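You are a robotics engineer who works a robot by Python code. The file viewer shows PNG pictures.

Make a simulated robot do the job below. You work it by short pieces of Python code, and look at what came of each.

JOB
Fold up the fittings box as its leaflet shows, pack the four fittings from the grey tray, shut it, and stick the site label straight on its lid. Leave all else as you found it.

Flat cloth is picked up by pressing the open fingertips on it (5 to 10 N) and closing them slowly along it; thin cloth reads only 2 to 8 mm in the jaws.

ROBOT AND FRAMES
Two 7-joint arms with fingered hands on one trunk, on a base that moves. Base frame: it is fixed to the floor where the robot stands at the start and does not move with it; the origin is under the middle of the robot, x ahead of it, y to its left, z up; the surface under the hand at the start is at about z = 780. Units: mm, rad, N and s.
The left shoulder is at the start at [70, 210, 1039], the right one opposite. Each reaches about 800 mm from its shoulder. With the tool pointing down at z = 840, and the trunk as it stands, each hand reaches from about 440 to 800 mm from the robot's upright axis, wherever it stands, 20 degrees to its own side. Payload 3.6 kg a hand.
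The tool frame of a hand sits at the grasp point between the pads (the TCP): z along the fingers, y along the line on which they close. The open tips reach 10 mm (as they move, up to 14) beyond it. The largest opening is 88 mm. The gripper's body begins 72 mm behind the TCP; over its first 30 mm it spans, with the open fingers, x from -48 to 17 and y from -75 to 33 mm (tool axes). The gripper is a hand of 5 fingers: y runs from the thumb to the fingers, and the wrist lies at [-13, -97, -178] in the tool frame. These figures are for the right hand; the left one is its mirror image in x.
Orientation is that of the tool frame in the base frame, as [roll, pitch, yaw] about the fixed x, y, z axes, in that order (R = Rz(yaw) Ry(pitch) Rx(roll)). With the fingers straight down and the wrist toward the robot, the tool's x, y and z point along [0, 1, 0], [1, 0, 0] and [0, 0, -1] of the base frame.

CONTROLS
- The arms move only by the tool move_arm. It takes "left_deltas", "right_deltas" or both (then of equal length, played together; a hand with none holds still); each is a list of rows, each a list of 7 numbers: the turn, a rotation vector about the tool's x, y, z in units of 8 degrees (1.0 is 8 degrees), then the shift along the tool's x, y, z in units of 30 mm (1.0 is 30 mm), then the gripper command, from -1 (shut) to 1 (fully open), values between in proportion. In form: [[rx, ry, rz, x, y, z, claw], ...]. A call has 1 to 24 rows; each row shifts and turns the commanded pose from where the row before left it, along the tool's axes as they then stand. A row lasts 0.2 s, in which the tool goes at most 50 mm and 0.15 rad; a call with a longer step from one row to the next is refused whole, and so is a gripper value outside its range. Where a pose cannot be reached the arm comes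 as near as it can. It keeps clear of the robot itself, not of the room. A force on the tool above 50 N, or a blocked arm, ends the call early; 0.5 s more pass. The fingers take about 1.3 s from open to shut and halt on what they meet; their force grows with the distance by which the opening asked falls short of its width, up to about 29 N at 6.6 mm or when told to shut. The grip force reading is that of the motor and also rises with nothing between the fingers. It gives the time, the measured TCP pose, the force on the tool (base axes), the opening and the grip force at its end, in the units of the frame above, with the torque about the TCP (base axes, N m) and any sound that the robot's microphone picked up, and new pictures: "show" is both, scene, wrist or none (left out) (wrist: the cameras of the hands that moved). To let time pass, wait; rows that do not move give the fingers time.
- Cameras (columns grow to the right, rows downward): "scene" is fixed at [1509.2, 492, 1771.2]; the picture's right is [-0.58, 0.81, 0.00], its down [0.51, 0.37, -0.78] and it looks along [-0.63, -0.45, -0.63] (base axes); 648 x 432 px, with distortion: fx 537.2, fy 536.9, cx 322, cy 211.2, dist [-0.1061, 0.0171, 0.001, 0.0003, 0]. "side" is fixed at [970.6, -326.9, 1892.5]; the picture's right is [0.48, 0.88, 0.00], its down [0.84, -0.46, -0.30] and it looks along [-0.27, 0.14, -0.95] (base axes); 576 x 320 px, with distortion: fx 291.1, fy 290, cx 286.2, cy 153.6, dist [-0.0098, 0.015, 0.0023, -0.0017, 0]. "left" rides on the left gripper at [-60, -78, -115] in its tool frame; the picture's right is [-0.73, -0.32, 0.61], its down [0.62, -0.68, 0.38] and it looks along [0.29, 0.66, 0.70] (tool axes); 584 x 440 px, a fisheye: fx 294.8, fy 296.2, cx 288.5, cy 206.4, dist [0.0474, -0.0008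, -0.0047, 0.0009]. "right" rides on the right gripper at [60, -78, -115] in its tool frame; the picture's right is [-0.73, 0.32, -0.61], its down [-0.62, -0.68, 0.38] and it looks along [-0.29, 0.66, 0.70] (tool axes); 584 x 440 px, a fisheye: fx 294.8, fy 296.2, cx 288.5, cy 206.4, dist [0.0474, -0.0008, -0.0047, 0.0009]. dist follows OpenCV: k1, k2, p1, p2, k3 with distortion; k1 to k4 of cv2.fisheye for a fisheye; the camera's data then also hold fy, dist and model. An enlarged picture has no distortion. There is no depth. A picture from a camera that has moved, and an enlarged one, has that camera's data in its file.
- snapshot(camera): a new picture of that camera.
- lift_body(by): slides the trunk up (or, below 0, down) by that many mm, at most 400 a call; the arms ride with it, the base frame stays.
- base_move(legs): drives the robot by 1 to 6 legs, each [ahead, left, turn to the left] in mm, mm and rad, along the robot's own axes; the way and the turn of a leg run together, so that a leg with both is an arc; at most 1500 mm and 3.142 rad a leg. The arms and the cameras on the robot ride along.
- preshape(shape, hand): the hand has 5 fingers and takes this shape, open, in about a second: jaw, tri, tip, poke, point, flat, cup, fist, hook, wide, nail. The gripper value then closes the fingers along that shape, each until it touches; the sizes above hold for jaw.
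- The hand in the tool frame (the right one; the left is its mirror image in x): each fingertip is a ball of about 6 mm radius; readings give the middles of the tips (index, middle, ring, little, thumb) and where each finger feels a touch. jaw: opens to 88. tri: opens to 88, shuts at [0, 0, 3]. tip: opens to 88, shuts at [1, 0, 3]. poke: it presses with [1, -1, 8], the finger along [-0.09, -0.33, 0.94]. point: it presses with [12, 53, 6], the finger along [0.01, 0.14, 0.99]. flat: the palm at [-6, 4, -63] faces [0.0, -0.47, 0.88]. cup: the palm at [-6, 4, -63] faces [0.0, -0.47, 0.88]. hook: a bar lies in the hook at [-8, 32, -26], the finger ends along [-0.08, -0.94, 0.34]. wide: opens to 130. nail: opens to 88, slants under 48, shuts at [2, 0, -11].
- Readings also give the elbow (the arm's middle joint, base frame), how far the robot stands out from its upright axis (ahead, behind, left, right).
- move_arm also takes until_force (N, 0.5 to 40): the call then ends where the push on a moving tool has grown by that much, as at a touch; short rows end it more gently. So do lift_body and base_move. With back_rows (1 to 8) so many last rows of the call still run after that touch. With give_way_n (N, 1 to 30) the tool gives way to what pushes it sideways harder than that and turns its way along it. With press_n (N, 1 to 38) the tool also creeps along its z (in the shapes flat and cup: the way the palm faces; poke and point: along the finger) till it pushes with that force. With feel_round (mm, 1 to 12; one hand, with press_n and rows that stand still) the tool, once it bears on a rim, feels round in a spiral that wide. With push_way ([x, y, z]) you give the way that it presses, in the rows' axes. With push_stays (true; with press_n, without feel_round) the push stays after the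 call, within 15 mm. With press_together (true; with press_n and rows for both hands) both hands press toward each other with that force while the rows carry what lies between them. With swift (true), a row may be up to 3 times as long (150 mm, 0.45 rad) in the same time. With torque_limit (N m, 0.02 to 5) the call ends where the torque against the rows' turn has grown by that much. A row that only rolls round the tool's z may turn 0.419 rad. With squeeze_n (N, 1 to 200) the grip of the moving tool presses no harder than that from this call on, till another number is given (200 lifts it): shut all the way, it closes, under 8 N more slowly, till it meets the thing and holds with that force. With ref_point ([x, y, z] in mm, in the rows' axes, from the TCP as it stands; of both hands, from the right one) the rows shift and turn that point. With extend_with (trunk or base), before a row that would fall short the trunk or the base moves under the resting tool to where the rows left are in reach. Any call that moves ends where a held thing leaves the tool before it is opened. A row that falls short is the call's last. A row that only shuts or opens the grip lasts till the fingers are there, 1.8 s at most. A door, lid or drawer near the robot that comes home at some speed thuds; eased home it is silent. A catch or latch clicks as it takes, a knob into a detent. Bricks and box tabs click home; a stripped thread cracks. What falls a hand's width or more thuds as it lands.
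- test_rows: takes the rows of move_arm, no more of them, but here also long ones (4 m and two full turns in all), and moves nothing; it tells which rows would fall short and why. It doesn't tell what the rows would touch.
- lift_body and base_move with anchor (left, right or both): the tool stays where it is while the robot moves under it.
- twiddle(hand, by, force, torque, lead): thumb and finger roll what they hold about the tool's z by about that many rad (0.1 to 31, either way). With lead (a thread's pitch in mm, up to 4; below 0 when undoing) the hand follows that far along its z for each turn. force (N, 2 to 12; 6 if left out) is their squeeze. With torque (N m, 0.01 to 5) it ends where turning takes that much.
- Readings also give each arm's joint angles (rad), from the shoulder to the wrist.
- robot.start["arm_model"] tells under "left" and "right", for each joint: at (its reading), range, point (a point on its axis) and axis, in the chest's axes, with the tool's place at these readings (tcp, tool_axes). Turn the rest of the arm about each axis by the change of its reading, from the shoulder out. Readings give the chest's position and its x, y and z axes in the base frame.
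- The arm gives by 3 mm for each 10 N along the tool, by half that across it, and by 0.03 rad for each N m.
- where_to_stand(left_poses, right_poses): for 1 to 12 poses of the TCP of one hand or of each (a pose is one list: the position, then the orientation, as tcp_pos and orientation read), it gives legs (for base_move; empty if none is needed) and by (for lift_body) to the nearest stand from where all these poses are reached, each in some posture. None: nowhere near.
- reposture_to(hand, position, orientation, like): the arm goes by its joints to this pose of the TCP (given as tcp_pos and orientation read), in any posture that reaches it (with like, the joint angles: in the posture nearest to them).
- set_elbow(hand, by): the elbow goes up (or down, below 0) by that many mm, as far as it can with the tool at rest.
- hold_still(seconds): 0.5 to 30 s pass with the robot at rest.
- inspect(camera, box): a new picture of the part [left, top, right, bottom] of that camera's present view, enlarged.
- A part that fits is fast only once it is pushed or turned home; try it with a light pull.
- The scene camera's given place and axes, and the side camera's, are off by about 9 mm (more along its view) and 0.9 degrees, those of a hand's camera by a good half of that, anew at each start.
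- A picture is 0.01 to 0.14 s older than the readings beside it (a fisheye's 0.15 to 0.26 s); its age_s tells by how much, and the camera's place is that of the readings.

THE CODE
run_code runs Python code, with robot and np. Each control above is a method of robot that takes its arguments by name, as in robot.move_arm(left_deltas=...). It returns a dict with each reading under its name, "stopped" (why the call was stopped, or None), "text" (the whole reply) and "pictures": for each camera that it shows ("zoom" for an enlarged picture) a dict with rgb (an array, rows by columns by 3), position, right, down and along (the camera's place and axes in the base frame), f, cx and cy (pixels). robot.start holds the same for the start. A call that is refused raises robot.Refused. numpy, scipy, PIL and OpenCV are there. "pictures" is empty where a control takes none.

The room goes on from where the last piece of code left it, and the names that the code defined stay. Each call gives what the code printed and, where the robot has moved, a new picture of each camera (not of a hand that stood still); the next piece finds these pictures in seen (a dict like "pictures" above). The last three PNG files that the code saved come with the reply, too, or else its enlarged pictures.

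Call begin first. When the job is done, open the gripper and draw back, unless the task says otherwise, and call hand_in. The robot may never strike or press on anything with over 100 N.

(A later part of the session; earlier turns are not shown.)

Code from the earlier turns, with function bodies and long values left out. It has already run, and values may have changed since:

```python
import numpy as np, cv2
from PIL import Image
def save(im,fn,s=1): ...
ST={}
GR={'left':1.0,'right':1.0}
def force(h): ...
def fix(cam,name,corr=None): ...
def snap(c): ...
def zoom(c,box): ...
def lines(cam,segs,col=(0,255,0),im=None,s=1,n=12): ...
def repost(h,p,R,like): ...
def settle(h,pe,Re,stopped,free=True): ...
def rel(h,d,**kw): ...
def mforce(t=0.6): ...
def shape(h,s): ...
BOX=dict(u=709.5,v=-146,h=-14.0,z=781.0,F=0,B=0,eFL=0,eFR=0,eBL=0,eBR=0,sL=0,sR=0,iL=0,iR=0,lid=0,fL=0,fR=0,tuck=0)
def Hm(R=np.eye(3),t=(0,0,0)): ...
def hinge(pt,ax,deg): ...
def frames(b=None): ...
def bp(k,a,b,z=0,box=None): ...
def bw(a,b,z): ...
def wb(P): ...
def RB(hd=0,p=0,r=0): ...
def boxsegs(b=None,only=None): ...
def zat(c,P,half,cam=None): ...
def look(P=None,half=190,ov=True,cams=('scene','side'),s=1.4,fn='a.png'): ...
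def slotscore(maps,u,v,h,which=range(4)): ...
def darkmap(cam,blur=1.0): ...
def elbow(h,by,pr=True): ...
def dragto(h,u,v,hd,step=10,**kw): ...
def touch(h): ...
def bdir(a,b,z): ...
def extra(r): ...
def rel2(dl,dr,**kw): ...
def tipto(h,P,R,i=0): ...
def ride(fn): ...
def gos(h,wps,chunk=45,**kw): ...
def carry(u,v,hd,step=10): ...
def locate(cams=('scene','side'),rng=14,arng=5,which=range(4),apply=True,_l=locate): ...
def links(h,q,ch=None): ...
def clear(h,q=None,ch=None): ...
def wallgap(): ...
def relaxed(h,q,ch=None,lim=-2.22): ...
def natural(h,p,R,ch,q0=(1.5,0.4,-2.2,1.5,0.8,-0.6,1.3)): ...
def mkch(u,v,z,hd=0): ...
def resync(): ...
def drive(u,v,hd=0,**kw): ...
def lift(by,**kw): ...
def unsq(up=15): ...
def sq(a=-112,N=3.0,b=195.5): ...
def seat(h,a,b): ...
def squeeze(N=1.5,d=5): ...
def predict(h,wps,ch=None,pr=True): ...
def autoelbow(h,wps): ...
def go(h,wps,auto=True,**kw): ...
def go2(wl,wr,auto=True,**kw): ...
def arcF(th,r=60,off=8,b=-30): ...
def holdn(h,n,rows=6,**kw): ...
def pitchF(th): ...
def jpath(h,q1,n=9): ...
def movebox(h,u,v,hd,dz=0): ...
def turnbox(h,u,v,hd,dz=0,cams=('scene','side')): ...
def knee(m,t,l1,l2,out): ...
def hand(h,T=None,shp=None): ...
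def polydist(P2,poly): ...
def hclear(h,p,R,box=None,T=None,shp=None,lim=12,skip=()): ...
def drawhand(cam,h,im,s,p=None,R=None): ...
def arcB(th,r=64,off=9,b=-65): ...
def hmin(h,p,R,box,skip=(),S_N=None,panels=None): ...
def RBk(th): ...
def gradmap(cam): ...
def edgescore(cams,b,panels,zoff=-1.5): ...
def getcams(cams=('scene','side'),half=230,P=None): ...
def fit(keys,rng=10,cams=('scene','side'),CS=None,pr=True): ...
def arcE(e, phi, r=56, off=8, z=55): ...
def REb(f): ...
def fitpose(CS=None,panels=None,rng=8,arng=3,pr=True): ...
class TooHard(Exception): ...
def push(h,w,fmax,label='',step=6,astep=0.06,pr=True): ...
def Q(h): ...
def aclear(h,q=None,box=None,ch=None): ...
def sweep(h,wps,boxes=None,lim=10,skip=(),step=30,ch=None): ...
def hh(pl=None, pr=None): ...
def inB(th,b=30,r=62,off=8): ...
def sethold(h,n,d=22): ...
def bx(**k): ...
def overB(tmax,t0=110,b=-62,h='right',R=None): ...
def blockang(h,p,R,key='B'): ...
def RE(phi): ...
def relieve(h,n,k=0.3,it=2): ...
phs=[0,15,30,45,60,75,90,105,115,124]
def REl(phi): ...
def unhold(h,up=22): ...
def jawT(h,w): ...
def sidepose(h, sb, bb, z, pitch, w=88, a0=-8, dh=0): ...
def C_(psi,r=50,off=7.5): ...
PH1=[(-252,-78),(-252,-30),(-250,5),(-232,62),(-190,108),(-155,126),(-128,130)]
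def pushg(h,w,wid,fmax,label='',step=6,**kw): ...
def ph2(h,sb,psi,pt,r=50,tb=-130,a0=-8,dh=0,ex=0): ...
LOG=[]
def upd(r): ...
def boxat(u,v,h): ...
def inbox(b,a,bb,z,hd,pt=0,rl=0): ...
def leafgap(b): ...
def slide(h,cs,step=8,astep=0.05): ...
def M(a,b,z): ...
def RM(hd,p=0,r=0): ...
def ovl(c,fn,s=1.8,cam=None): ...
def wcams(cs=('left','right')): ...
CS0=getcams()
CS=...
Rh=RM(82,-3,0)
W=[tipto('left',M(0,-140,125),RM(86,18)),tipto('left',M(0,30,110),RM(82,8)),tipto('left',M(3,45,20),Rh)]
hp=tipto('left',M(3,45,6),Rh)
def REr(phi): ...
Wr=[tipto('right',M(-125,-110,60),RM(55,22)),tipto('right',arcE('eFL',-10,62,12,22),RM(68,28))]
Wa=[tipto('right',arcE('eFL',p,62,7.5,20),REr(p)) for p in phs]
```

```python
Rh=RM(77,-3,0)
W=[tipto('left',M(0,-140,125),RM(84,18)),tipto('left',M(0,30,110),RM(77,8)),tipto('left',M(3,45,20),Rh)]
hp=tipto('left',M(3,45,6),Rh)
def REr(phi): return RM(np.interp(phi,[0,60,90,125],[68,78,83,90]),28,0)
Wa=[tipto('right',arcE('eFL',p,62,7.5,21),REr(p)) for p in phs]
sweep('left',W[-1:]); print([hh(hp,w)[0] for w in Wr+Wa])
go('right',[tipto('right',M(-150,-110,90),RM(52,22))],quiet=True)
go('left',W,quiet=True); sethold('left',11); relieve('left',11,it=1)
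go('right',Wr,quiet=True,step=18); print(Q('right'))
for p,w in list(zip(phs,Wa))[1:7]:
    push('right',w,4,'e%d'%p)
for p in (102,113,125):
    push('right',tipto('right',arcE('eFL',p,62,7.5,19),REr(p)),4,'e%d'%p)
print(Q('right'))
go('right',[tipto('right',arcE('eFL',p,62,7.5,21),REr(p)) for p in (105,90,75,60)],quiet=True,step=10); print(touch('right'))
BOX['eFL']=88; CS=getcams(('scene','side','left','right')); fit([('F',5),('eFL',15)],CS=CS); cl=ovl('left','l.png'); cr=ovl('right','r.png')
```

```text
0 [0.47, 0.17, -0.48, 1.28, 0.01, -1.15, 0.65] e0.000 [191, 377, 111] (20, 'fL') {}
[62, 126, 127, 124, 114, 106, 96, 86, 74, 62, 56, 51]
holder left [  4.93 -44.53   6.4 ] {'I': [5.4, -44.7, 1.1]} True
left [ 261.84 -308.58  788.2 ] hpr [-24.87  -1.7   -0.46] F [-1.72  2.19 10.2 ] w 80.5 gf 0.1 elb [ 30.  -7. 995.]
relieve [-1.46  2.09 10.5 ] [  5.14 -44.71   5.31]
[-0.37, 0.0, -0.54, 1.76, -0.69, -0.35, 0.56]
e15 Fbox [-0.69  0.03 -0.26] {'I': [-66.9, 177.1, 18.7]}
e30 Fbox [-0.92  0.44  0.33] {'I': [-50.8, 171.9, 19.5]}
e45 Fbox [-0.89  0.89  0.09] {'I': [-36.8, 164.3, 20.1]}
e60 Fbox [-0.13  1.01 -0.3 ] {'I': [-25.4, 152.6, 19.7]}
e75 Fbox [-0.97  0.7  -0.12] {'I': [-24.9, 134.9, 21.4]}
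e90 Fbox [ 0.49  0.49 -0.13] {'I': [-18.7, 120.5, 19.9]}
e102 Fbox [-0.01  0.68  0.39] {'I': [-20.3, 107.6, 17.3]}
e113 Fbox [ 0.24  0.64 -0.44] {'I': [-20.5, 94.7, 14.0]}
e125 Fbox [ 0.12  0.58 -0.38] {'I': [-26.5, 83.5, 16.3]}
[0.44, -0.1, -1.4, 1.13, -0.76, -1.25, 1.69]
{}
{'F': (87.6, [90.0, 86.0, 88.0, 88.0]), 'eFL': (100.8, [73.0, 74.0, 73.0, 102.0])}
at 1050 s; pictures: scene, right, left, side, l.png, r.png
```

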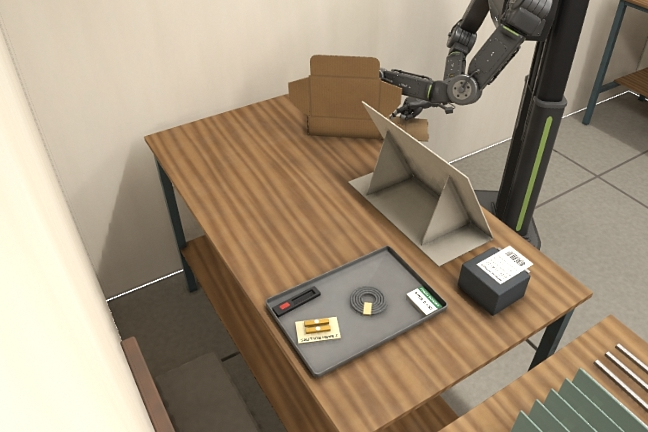

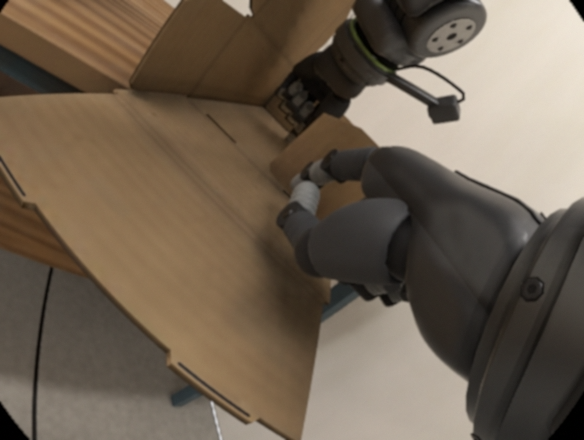

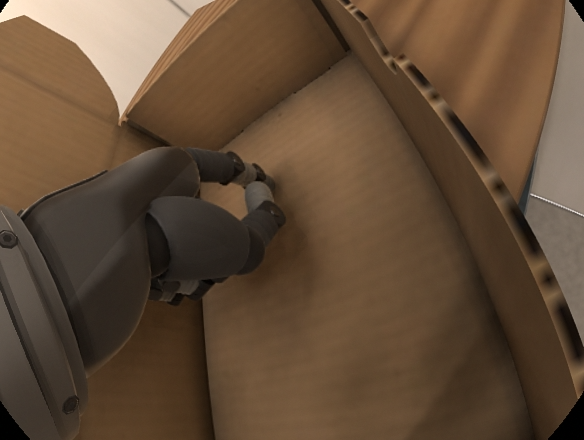

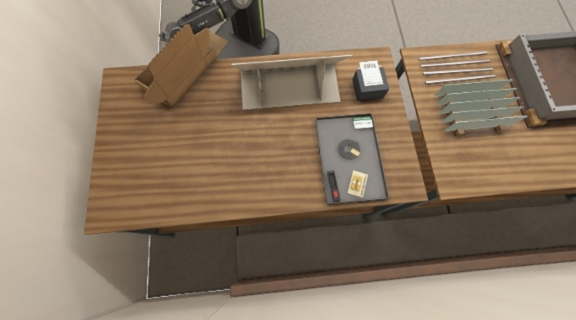

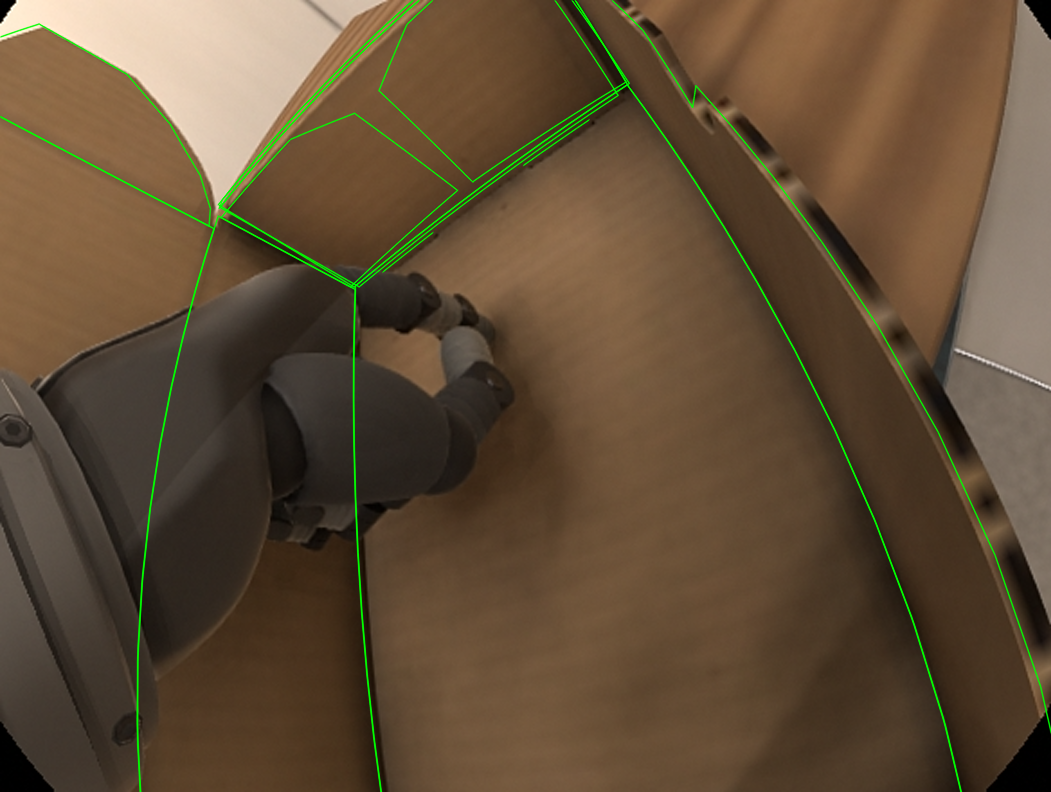

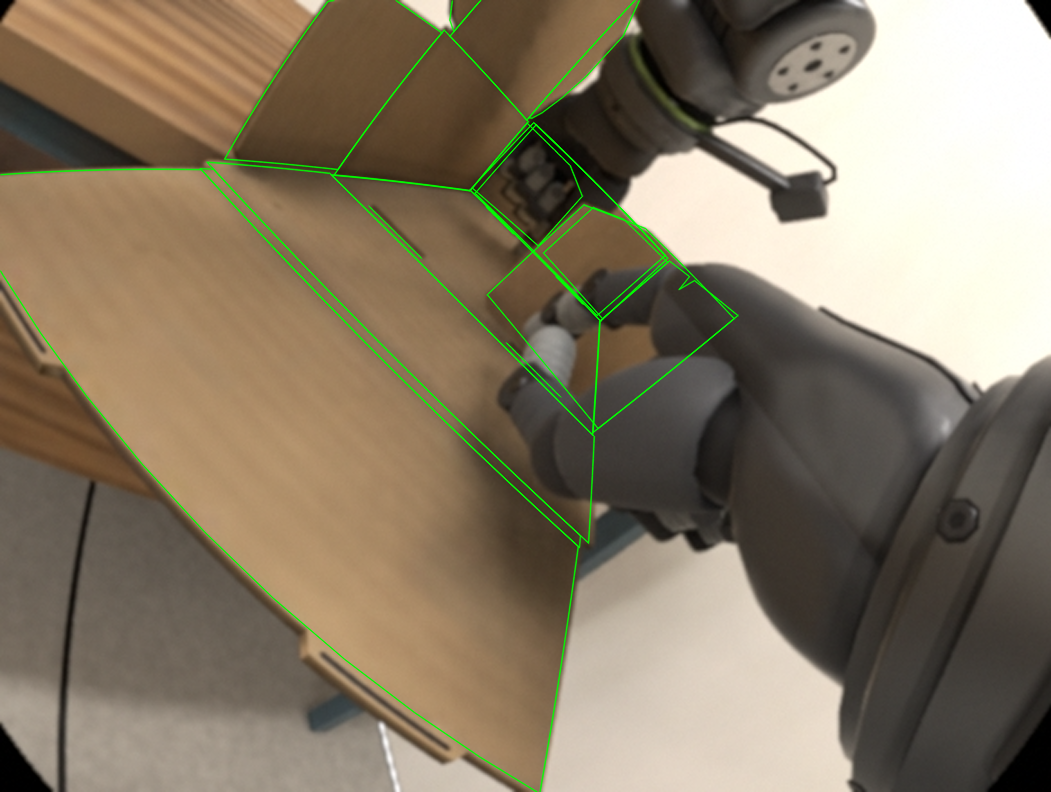

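```python
BOX['eFL']=96
go('right',[tipto('right',M(-45,-200,45),REr(40)),tipto('right',M(-150,-150,110),RM(50,20))],quiet=True)
unhold('left')
go('left',[tipto('left',M(0,30,110),RM(77,8)),tipto('left',M(0,-140,125),RM(84,18)),tipto('left',M(20,-230,95),RM(88,24))],quiet=True)
lift(-28,anchor='both'); drive(-294,-105,-15,anchor='both'); resync()
CS=getcams(('scene','side','left','right')); fitpose(CS,rng=4,arng=2); fit([('F',5),('eFL',15)],CS=CS); cl=ovl('left','l.png'); cr=ovl('right','r.png')
Rr=RM(16,-11,0)
Wh=[tipto('right',M(-100,-40,130),RM(35,12)),tipto('right',M(5,45,125),RM(20,0)),tipto('right',M(17,48,22),Rr)]
sweep('right',Wh,lim=14); hr=tipto('right',M(17,48,6),Rr)
def REm(phi): return RM(np.interp(phi,[0,60,90,125],[100,88,80,70]),25,0)
W=[tipto('left',M(115,-235,60),RM(98,25)),tipto('left',arcE('eBL',-14,66,12,24),RM(102,25))]
Wa=[tipto('left',arcE('eBL',p,62,7.5,21),REm(p)) for p in phs]
sweep('left',W+Wa[::3],boxes=[{}]*2+[{'eBL':p} for p in phs[::3]],lim=9); print([hh(w,hr)[0] for w in W+Wa])
```

```text
unhold [-0.25  0.33  1.9 ]
chest [-302.83  -85.16 1228.7 ] None {'leaf': 195, 'wall': 588, 'table': 215} {'leaf': 390, 'wall': 111, 'table': 294} 181
base T [-292.4  -110.29] hd -15.2 None {'leaf': 195, 'wall': 589, 'table': 215} {'leaf': 388, 'wall': 59, 'table': 293} 89
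pose [ 265.92 -314.76   51.86] [np.float64(90.7), np.float64(90.7), np.float64(90.7)]
{'F': (87.9, [85.0, 86.0, 90.0, 88.0]), 'eFL': (89.2, [100.0, 93.0, 87.0, 89.0])}
0 [0.9, 1.09, -1.38, 2.08, 0.53, -0.64, 0.78] e0.000 [375, 50, 226] (216, 'F') {}
1 [1.27, 0.61, -1.55, 1.34, 1.43, -0.73, -0.11] e0.000 [322, 59, 205] (183, 'F') {}
2 [1.17, 0.31, -1.58, 0.84, 1.57, -0.81, -0.44] e0.000 [310, 139, 128] (98, 'F') {}
0 [-0.23, 1.01, -0.6, 2.11, -0.26, -0.32, 0.99] e0.000 [108, 608, 134] (192, 'iL') {}
1 [0.09, 0.9, -0.85, 1.86, -0.15, -0.23, 0.89] e0.000 [72, 631, 76] (137, 'iL') {}
2 [0.02, 0.83, -0.81, 1.9, -0.21, -0.31, 0.88] e0.000 [92, 615, 86] (123, 'iL') {'Id/eBL': -2, 'Im/eBL': -2, 'Ip/eBL': 1}
3 [-0.09, 0.59, -0.75, 1.95, -0.39, -0.54, 0.87] e0.000 [116, 567, 100] (103, 'iL') {'Id/eBL': -2, 'Im/eBL': 3}
4 [-0.09, 0.3, -0.72, 1.84, -0.59, -0.72, 0.89] e0.000 [154, 516, 117] (82, 'iL') {'Id/eBL': -1, 'Im/eBL': 6}
5 [-0.04, 0.11, -0.67, 1.71, -0.75, -0.8, 0.96] e0.000 [171, 476, 104] (70, 'iL') {'Id/eBL': 0, 'Td/eFL': 5, 'Im/eBL': 7}
[268, 234, 226, 219, 206, 192, 178, 163, 150, 138, 129, 121]
at 1070 s; pictures: scene, right, left, side, l.png, r.png
```

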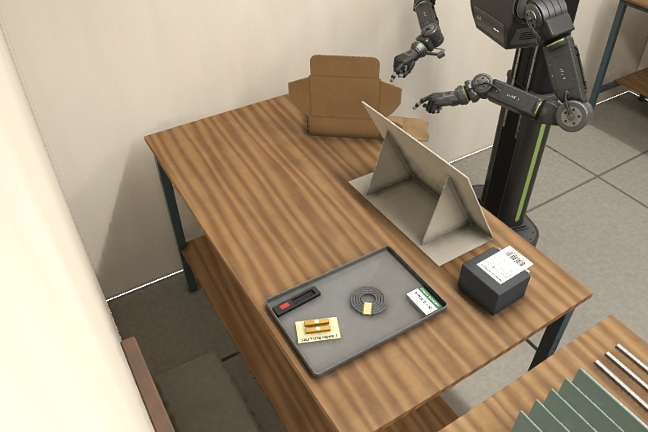

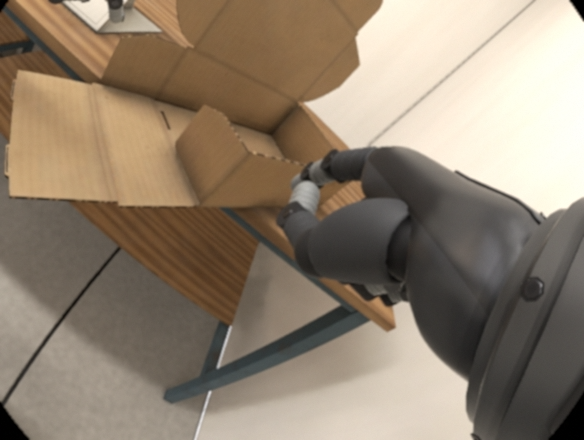

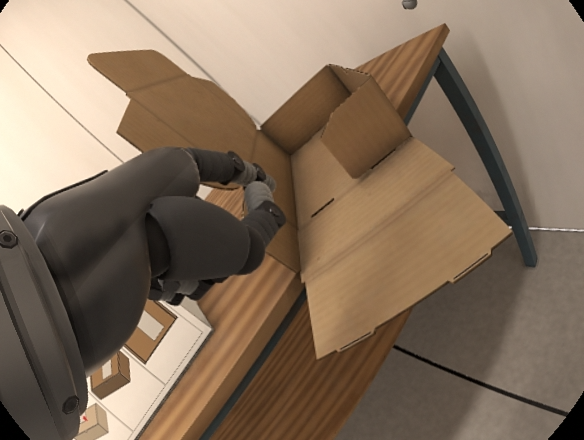

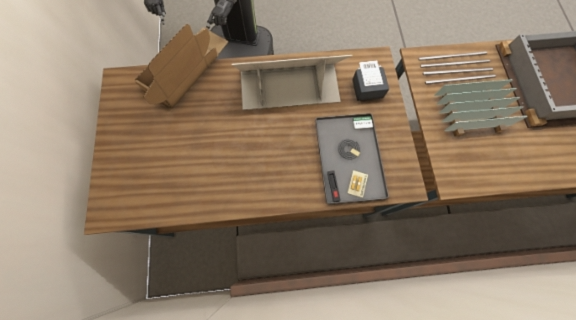

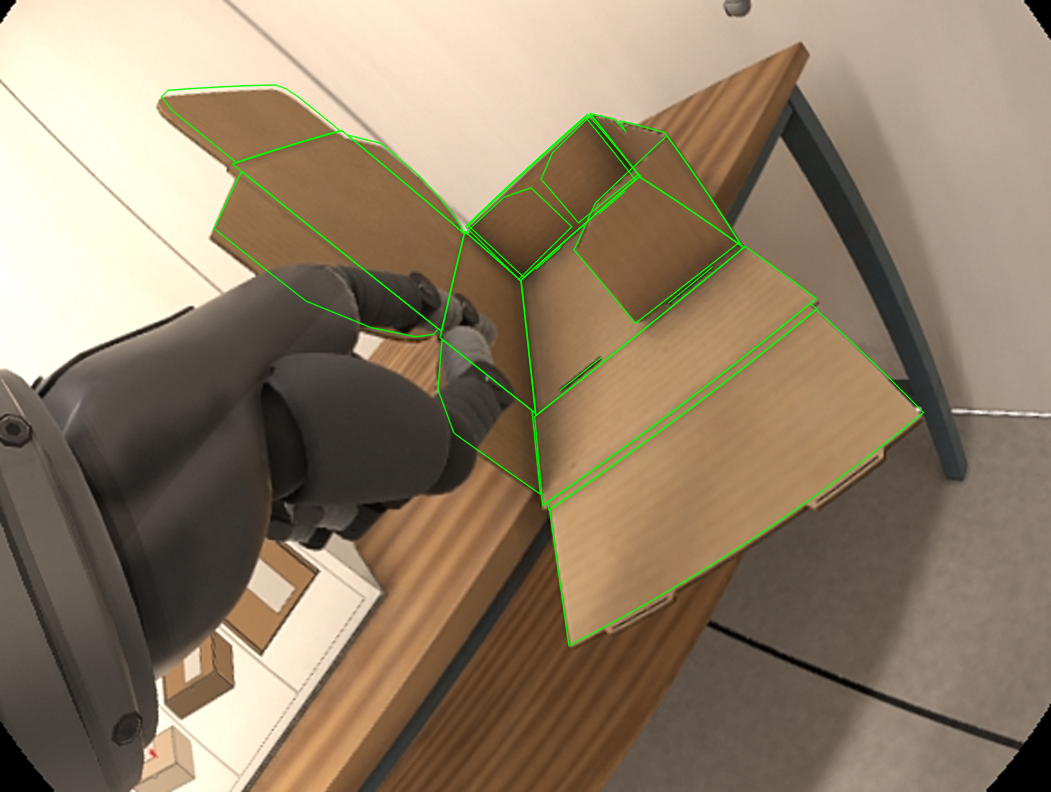

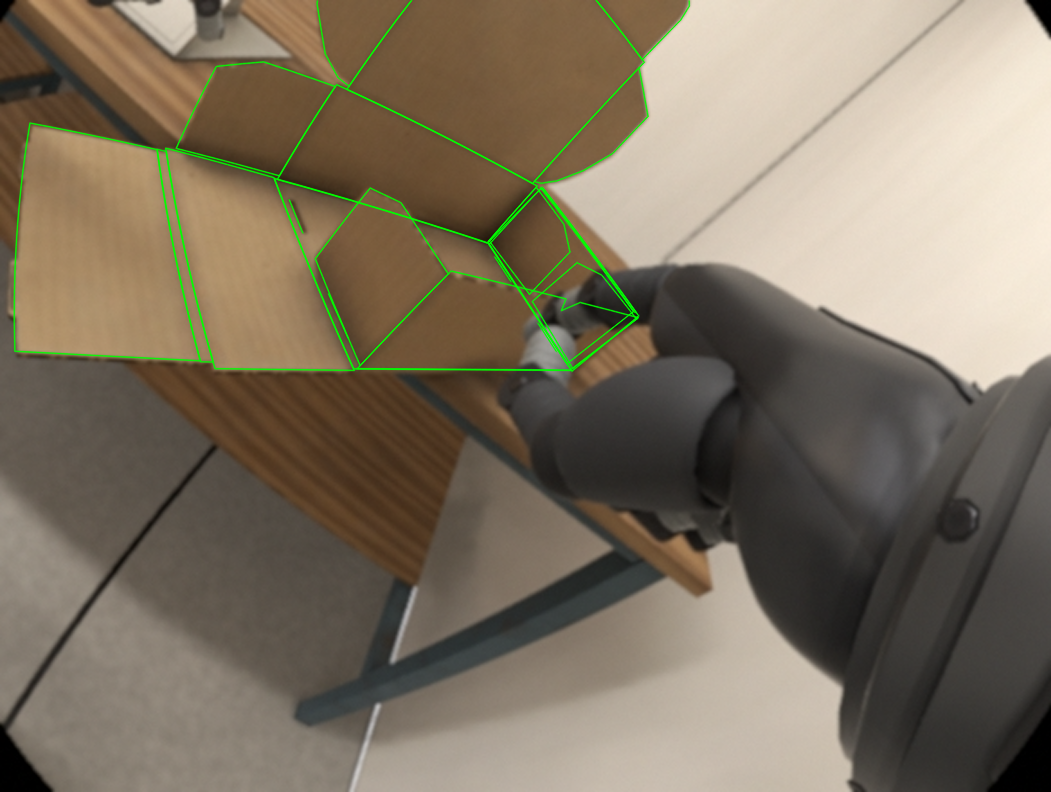

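```python
go('right',Wh,quiet=True,auto=False); sethold('right',14); relieve('right',14); print(Q('right'),clear('right'))
go('left',W,quiet=True,step=18); print(Q('left'),clear('left'))
for p,w in list(zip(phs,Wa))[1:7]:
    push('left',w,4,'e%d'%p)
for p in (102,113,124):
    push('left',tipto('left',arcE('eBL',p,62,7.5,19),REm(p)),4,'e%d'%p)
go('left',[tipto('left',arcE('eBL',p,62,7.5,21),REm(p)) for p in (105,90,75,60)]+[tipto('left',M(15,-200,90),RM(88,24))],quiet=True,step=12)
BOX['eBL']=88; CS=getcams(('left','right')); fit([('F',5),('B',5),('eFL',12),('eBL',15)],CS=CS); cl=ovl('left','l.png'); cr=ovl('right','r.png')
```

```text
holder right [ 14.93 -47.67   5.54] {'I': [17.3, -48.8, -0.6]} True
right [ 278.31 -371.01  795.7 ] hpr [36.16 -9.55 -0.  ] F [-3.15 -2.03 13.5 ] w 80.5 gf 0.0 elb [ -37. -465. 1097.]
relieve [-2.77 -1.65 13.2 ] [ 17.24 -46.68   5.83]
relieve [-1.36 -1.14 14.7 ] [ 17.33 -46.58   5.9 ]
[1.11, 0.3, -1.5, 0.81, 1.53, -0.78, -0.49] {'leaf': 312, 'wall': 202, 'table': 110}
[0.07, 0.91, -0.83, 1.87, -0.13, -0.22, 0.87] {'leaf': 72, 'wall': 634, 'table': 77}
e15 Fbox [0.47 0.56 0.33] {'I': [66.7, 176.9, 18.5]}
e30 Fbox [1.13 0.62 0.14] {'I': [50.2, 172.2, 17.0]}
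e45 Fbox [ 0.8   0.74 -0.43] {'I': [37.0, 162.7, 18.6]}
e60 Fbox [0.07 1.23 0.02] {'I': [25.8, 153.0, 18.1]}
e75 Fbox [ 0.29  0.54 -0.2 ] {'I': [17.2, 136.0, 17.4]}
e90 Fbox [ 0.13  0.66 -0.43] {'I': [14.4, 120.9, 17.7]}
e102 Fbox [-0.05  0.47  0.33] {'I': [22.8, 109.9, 19.0]}
e113 Fbox [-0.18  0.94 -0.3 ] {'I': [23.7, 100.3, 17.8]}
e124 Fbox [0.13 0.67 0.39] {'I': [27.9, 84.9, 18.0]}
{'F': (86.8, [86.0, 88.0]), 'B': (88.5, [88.0, 89.0]), 'eFL': (97.7, [95.0, 98.0]), 'eBL': (88.4, [88.0, 88.0])}
at 1105 s; pictures: scene, right, left, side, l.png, r.png
```

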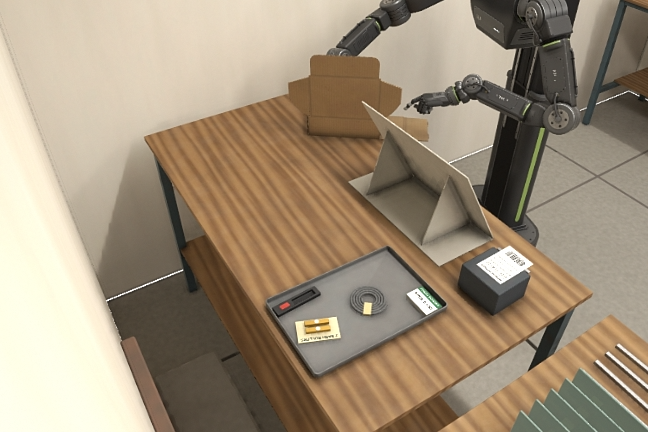

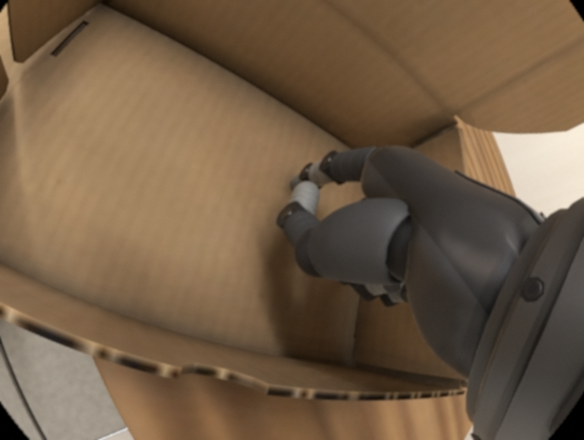

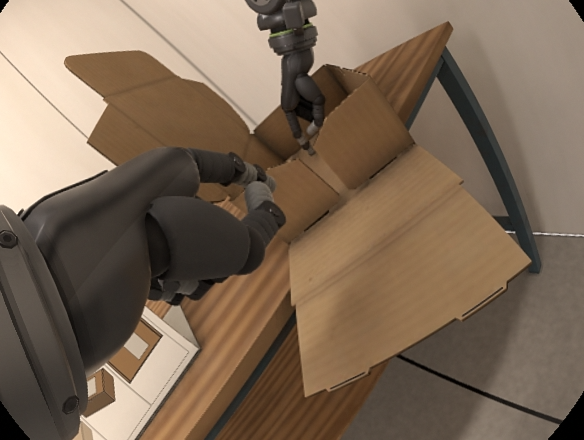

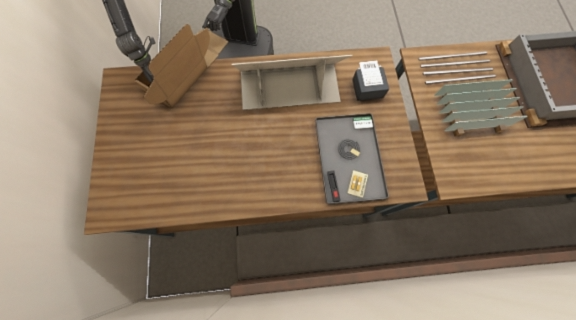

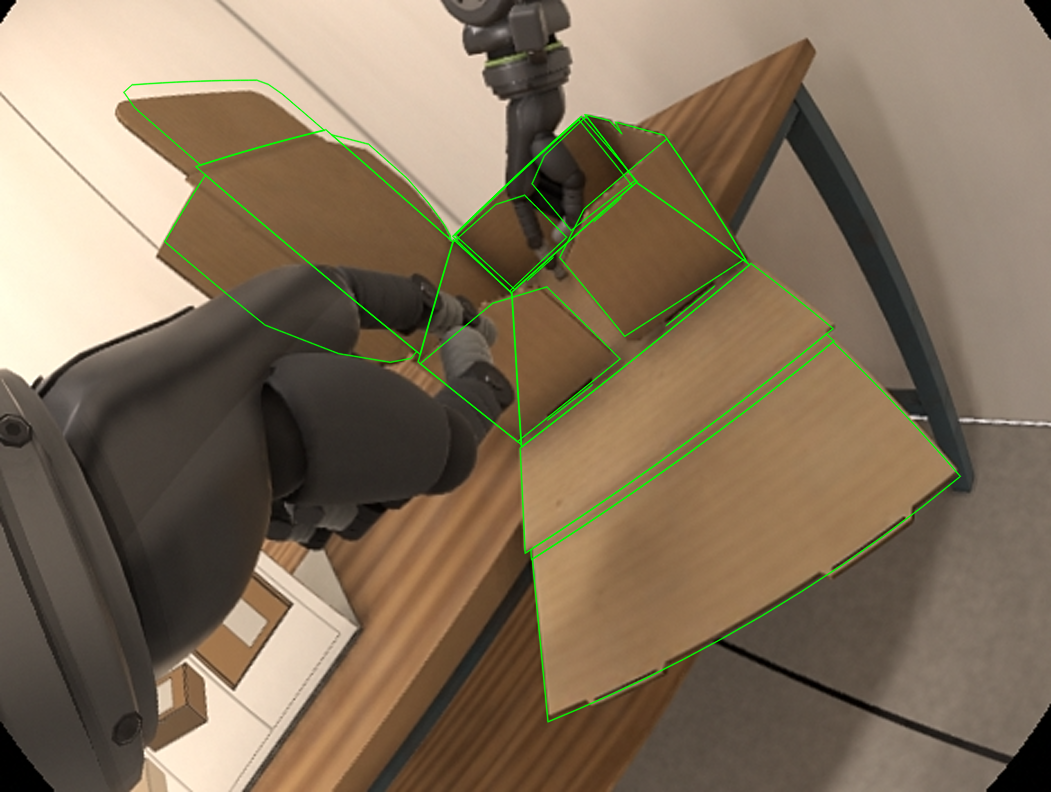

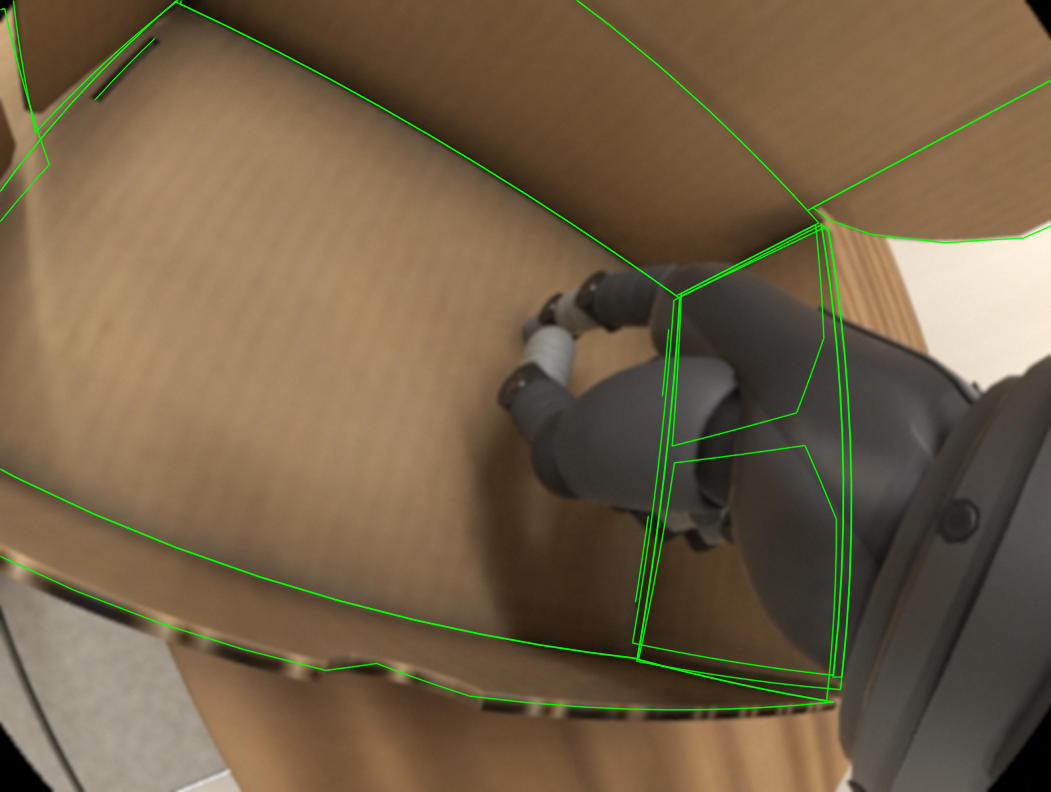

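```python
BOX.update(eFL=91,eBL=88)
go('left',[tipto('left',M(15,-235,85),RM(88,24))],quiet=True)
shape('left','jaw'); print(GR)
W=[sidepose('left',1,-265,70,25),sidepose('left',1,-307,25,25),sidepose('left',1,-307,-72,22),sidepose('left',1,-254,-72,22)]
W1=[sidepose('left',1,bb,z,25) for bb,z in PH1]
sweep('left',W,lim=14); go('left',W,test=True)
go('left',W,quiet=True,g=1); print(Q('left'),force('left'))
for (bb,z),w in list(zip(PH1,W1))[1:]:
    push('left',w,6,'%d,%d'%(bb,z),step=8)
pushg('left',sidepose('left',1,*C_(-60),25,88),88,7,'psi-60')
pushg('left',sidepose('left',1,*C_(-45),25,72),72,7,'psi-45')
pushg('left',sidepose('left',1,*C_(-30),25,62),62,7,'psi-30')
BOX.update(sL=92,iL=60); cl=ovl('left','l.png'); cr=ovl('right','r.png'); print(force('right'))
```

```text
{'left': 1.0, 'right': 1.0}
0 [-0.35, 0.67, -0.84, 2.31, -0.68, -0.78, 0.97] e0.000 [219, 577, 227] (202, 'iL') {}
1 [-0.53, 0.67, -0.77, 2.19, -0.95, -0.61, 1.19] e0.000 [243, 586, 243] (209, 'iL') {}
2 [-0.49, 0.51, -0.73, 1.83, -1.18, -0.42, 1.41] e0.000 [256, 603, 229] (181, 'iL') {}
3 [-0.32, 0.47, -0.79, 1.77, -0.96, -0.46, 1.25] e0.000 [231, 571, 188] (129, 'iL') {}
predict left worst {'leaf': 219, 'wall': 571, 'table': 188} end {'leaf': 231, 'wall': 571, 'table': 188} err 0.000 q [-0.32, 0.47, -0.79, 1.77, -0.96, -0.46, 1.25] elbow [-206.  209.  950.]
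['every row is in reach']
[-0.31, 0.48, -0.81, 1.78, -0.97, -0.47, 1.27] [-0.12  0.27 -0.4 ]
-252,-30 Fbox [ 0.05  0.04 -0.36] {'M': [1.4, 281.2, 20.6]}
-250,5 Fbox [ 0.14  0.17 -0.95] {'M': [1.4, 264.5, 48.7]}
-232,62 Fbox [ 0.63  0.45 -0.41] {'M': [0.7, 240.0, 102.0]}
-190,108 Fbox [-0.37  0.86 -0.97] {'M': [0.2, 184.9, 124.8]}
-155,126 Fbox [-0.14  1.17 -0.5 ] {'M': [1.1, 149.2, 139.6]}
-128,130 Fbox [-0.06  0.68  0.  ] {'I': [-16.2, 121.9, 129.6], 'M': [1.5, 120.7, 127.9]}
psi-60 Fbox [-0.1  2.4  0. ] w 82.2 gf 0.1 {'M': [-1.6, 95.4, 120.4]} I [-13.0, 100.0, 126.0] M [2.0, 98.0, 127.0] T [-7.0, 190.0, 86.0]  {}
psi-45 Fbox [0.3 1.2 1.4] w 69.2 gf 0.0 {'M': [-0.5, 83.3, 114.9]} I [-11.0, 87.0, 120.0] M [2.0, 87.0, 120.0] T [-7.0, 163.0, 86.0]  {}
psi-30 Fbox [-0.3  0.9  2. ] w 60.8 gf 0.2 {'M': [0.9, 74.2, 104.9]} I [-11.0, 76.0, 111.0] M [3.0, 76.0, 111.0] T [-6.0, 144.0, 80.0]  {}
[ 0.21 -0.23 13.7 ]
at 1129 s; pictures: scene, right, left, side, l.png, r.png
```

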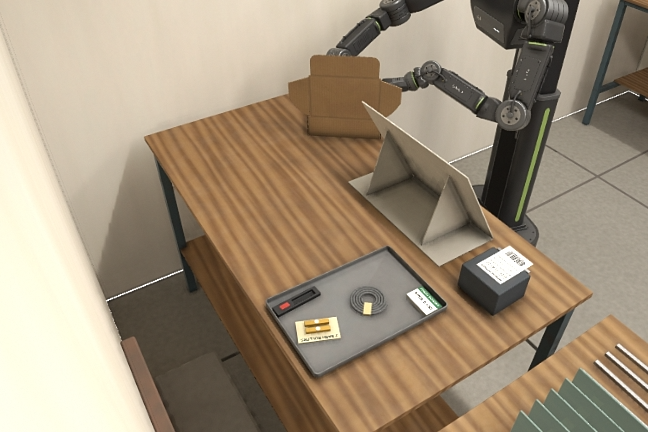

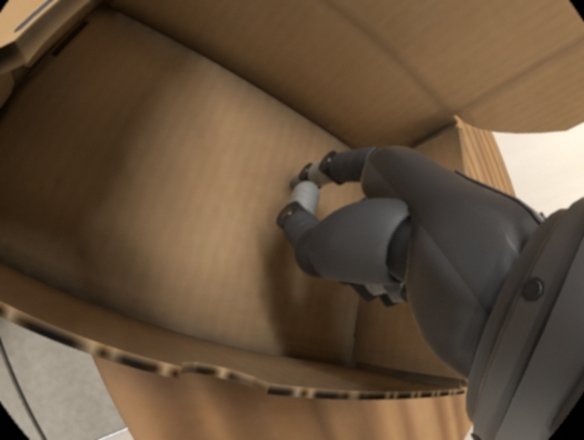

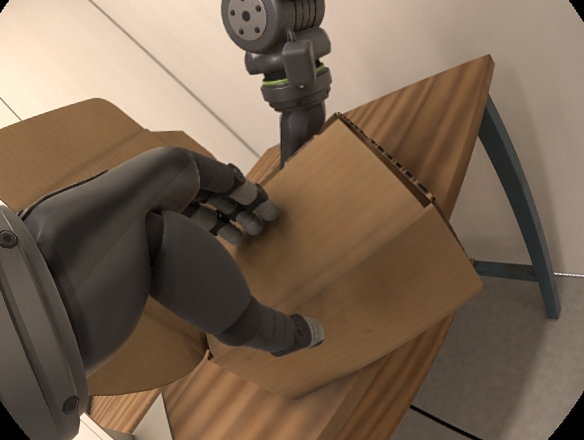

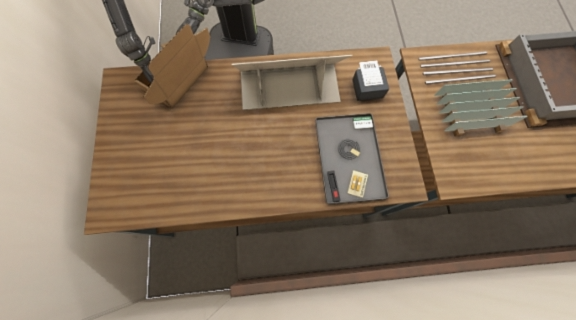

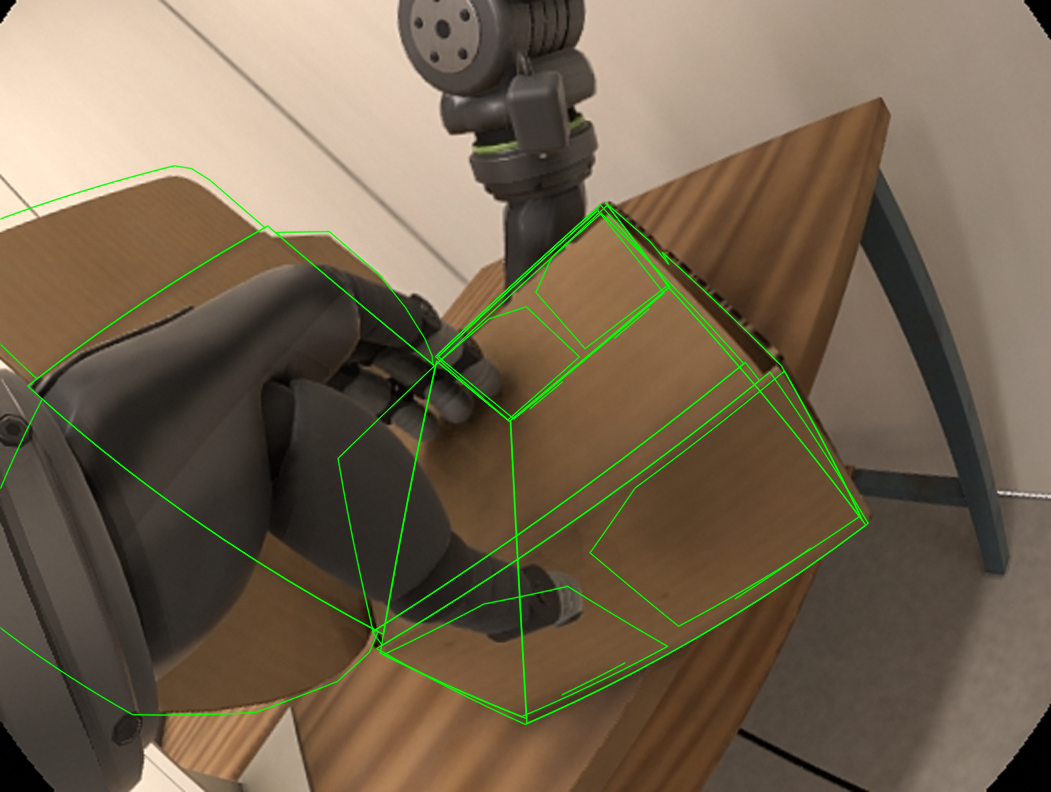

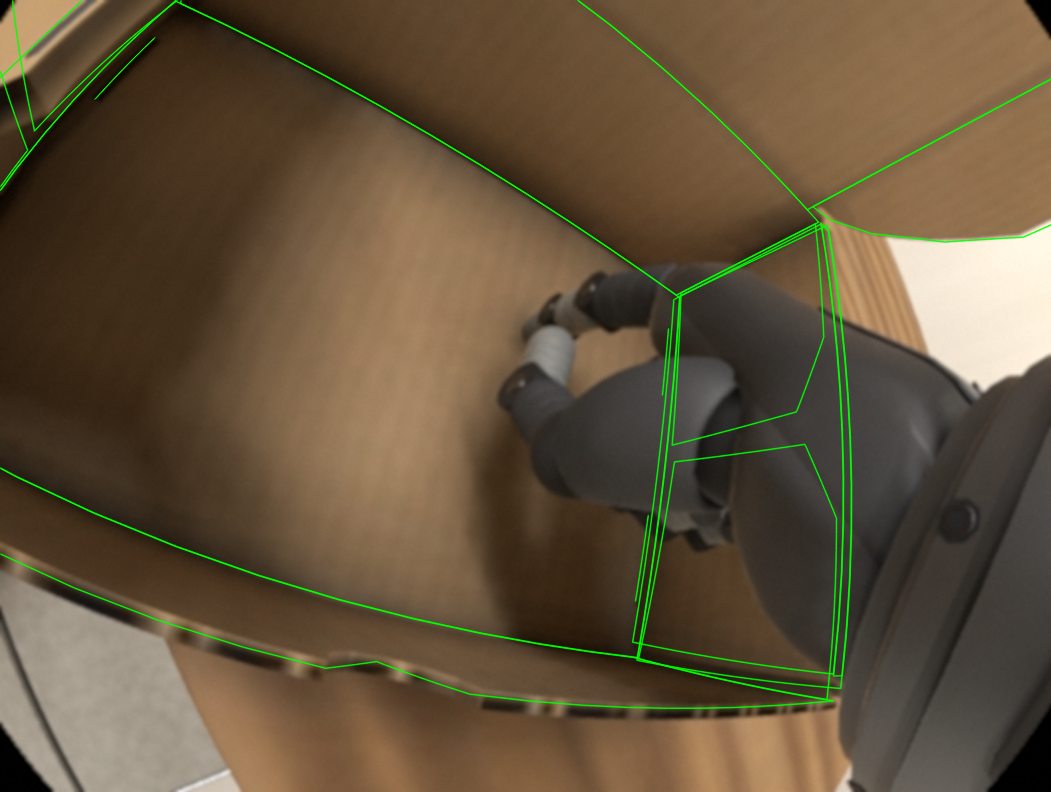

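```python
for psi,pt,ex in [(-15,25,2),(0,24,1),(15,18,0),(30,10,0),(45,4,0),(60,0,0)]:
    w,wid=ph2('left',1,psi,pt,ex=ex); pushg('left',w,wid,8,'psi%d'%psi,step=4)
for psi in (70,78):
    w,wid=ph2('left',1,psi,0,r=53,tb=-129); pushg('left',w,wid,10,'psi%d'%psi,step=3)
w,wid=ph2('left',1,88,0,r=51,tb=-129)
r=go('left',[w],g=wid/44-1,step=1.5,quiet=True,auto=False,hold=8)
print(ST['left_grip_width'],ST['left_gripper_force'],touch('left'),force('left'))
r=upd(robot.move_arm(left_deltas=[[0,0,0,0,0,0,-1]]*8)); GR['left']=-1
print(ST['left_grip_width'],ST['left_gripper_force'],touch('left'),force('left'),LOG)
z3=zoom('right',[0,0,160,160]); save(Image.fromarray(z3['rgb']),'z0.png',1.5)
```

```text
psi-15 Fbox [-0.3  1.1  1.7] w 55.8 gf 0.0 {'M': [0.9, 67.5, 94.2]} I [-13.0, 70.0, 100.0] M [2.0, 71.0, 100.0] T [-7.0, 134.0, 72.0]  {}
psi0 Fbox [0.6 0.  1.4] w 57.9 gf 0.0 {'I': [-11.9, 68.2, 80.2], 'M': [1.9, 64.1, 80.7]} I [-12.0, 68.0, 87.0] M [2.0, 67.0, 87.0] T [-8.0, 133.0, 58.0]  {}
psi15 Fbox [-1.6  0.5  1.2] w 53.6 gf 0.0 {'M': [2.1, 65.1, 66.6]} I [-12.0, 67.0, 74.0] M [2.0, 67.0, 73.0] T [-7.0, 131.0, 54.0]  {}
psi30 Fbox [0.  0.2 1.5] w 46.9 gf 0.9 {'I': [-11.9, 73.8, 55.4], 'M': [3.0, 70.2, 53.9], 'R': [16.3, 76.1, 56.9], 'T': [-7.6, 121.7, 49.3]} I [-12.0, 70.0, 60.0] M [2.0, 70.0, 60.0] T [-8.0, 129.0, 50.0]  {}
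psi45 Fbox [-0.3 -1.1  3.6] w 39.1 gf 1.0 {'I': [-11.8, 81.6, 47.3], 'M': [4.3, 78.9, 43.7], 'T': [-7.2, 123.2, 47.0]} I [-12.0, 77.0, 50.0] M [2.0, 78.0, 50.0] T [-7.0, 129.0, 46.0]  {}
psi60 Fbox [ 0.5 -1.1  2.6] w 30.7 gf 1.1 {'I': [-12.7, 91.6, 39.2], 'M': [1.8, 90.6, 39.4], 'T': [-9.3, 123.3, 42.2]} I [-12.0, 86.0, 39.0] M [2.0, 86.0, 40.0] T [-7.0, 130.0, 40.0]  {}
psi70 Fbox [-0.  -0.1  2.4] w 25.2 gf 0.9 {'I': [-12.0, 98.4, 34.3], 'M': [1.6, 98.7, 34.7], 'R': [15.3, 100.0, 37.1], 'T': [-8.2, 122.6, 36.6]} I [-12.0, 90.0, 32.0] M [2.0, 91.0, 32.0] T [-8.0, 128.0, 32.0]  {}
psi78 Fbox [-1.6 -1.2  5.2] w 21.6 gf 11.4 {'I': [-12.8, 97.5, 29.1], 'M': [1.4, 98.3, 29.4], 'R': [15.0, 98.6, 32.4], 'T': [-8.0, 121.6, 31.0]} I [-13.0, 94.0, 30.0] M [1.0, 94.0, 30.0] T [-7.0, 126.0, 31.0]  {}
17.4 29.1 {'I': [-15.8, 105.0, 30.5], 'M': [2.0, 105.1, 30.4], 'R': [14.6, 105.0, 33.3], 'L': [27.8, 107.2, 43.8], 'T': [-8.4, 124.1, 32.0]} [ 3.6  -2.25  5.  ]
10.2 29.4 {'I': [-12.6, 112.5, 30.3], 'M': [2.1, 112.2, 30.8], 'R': [16.5, 112.6, 33.5], 'T': [-7.2, 122.6, 31.3]} [-0.73  1.43  2.8 ] []
at 1148 s; pictures: scene, right, left, side, z0.png
```

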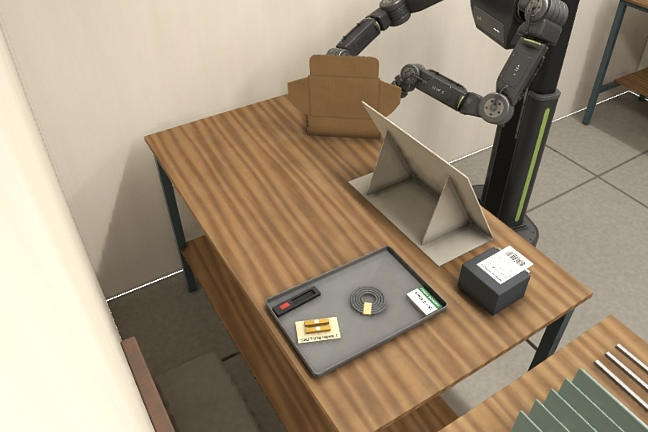

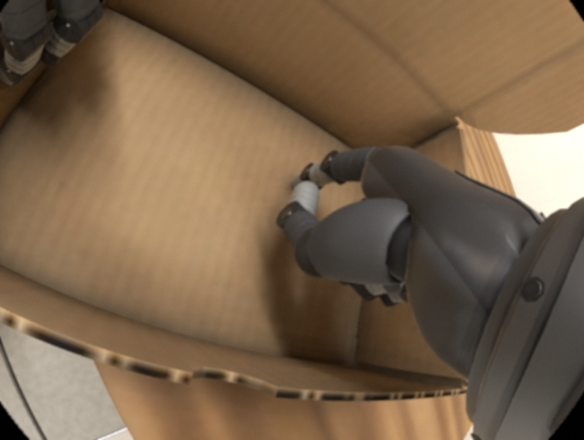

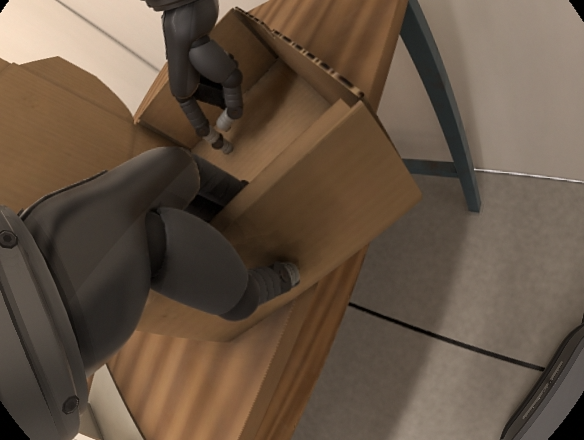

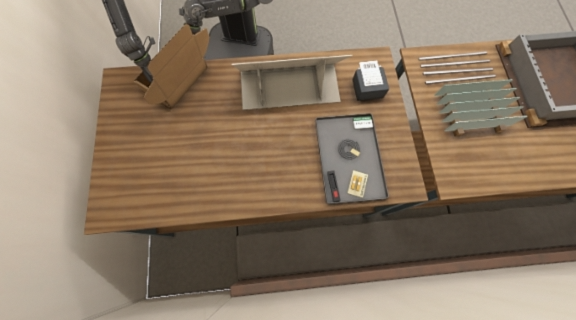

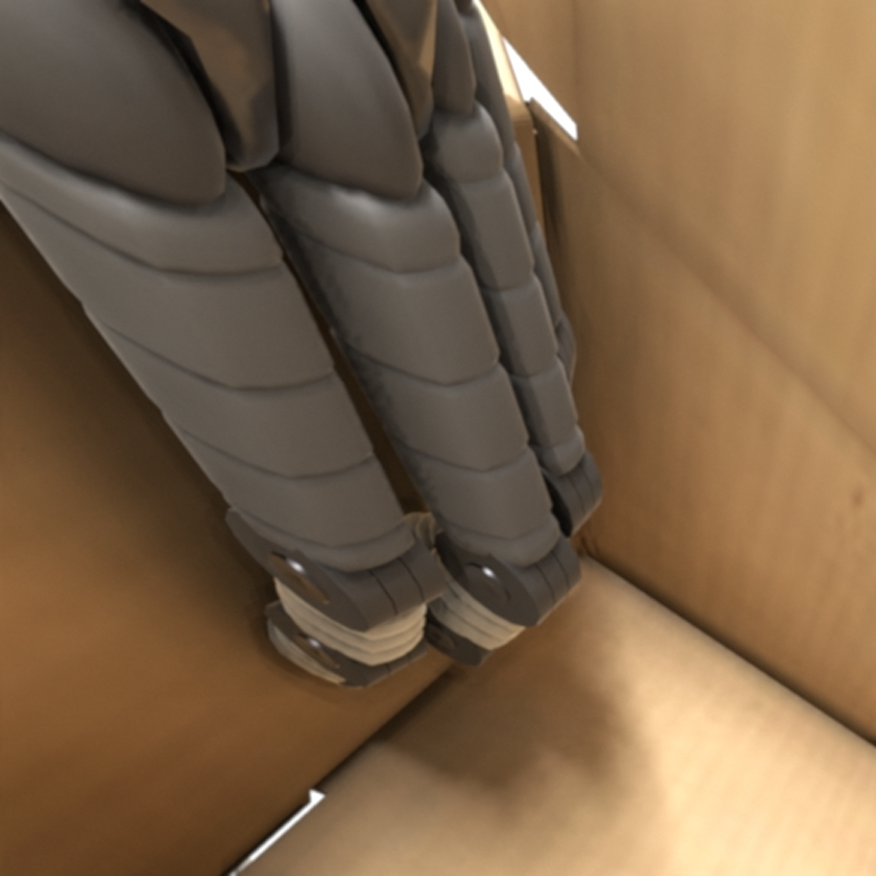

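```python
r=upd(robot.move_arm(left_deltas=[[0,0,0,0,0,0,-1]]*8)); print(ST['left_grip_width'],ST['left_gripper_force'],touch('left'),force('left'))
r=upd(robot.move_arm(left_deltas=[[0,0,0,0,0,0,-0.2]]*4)); GR['left']=-0.2; print(touch('left'),LOG)
resync(); rel('left',(0,0,75),step=10,quiet=True)
BOX.update(sL=90,iL=180,eFL=90,eBL=90)
z3=zoom('right',[0,0,160,160]); save(Image.fromarray(z3['rgb']),'z0.png',1.5)
cl=ovl('left','l.png')
```

```text
9.0 29.1 {'I': [-12.1, 112.1, 30.5], 'M': [4.4, 112.9, 30.9], 'R': [16.3, 112.0, 33.8], 'T': [-6.6, 122.5, 32.0]} [-0.88 -0.49  3.5 ]
   SOUND 1151.7 heard: click, click
{'I': [-12.7, 111.7, 29.2], 'M': [3.8, 112.6, 29.5], 'R': [15.7, 111.7, 32.5], 'T': [-7.2, 122.1, 30.7]} [(1151.7, 'heard: click, click')]
at 1154 s; pictures: scene, right, left, side, z0.png, l.png
```

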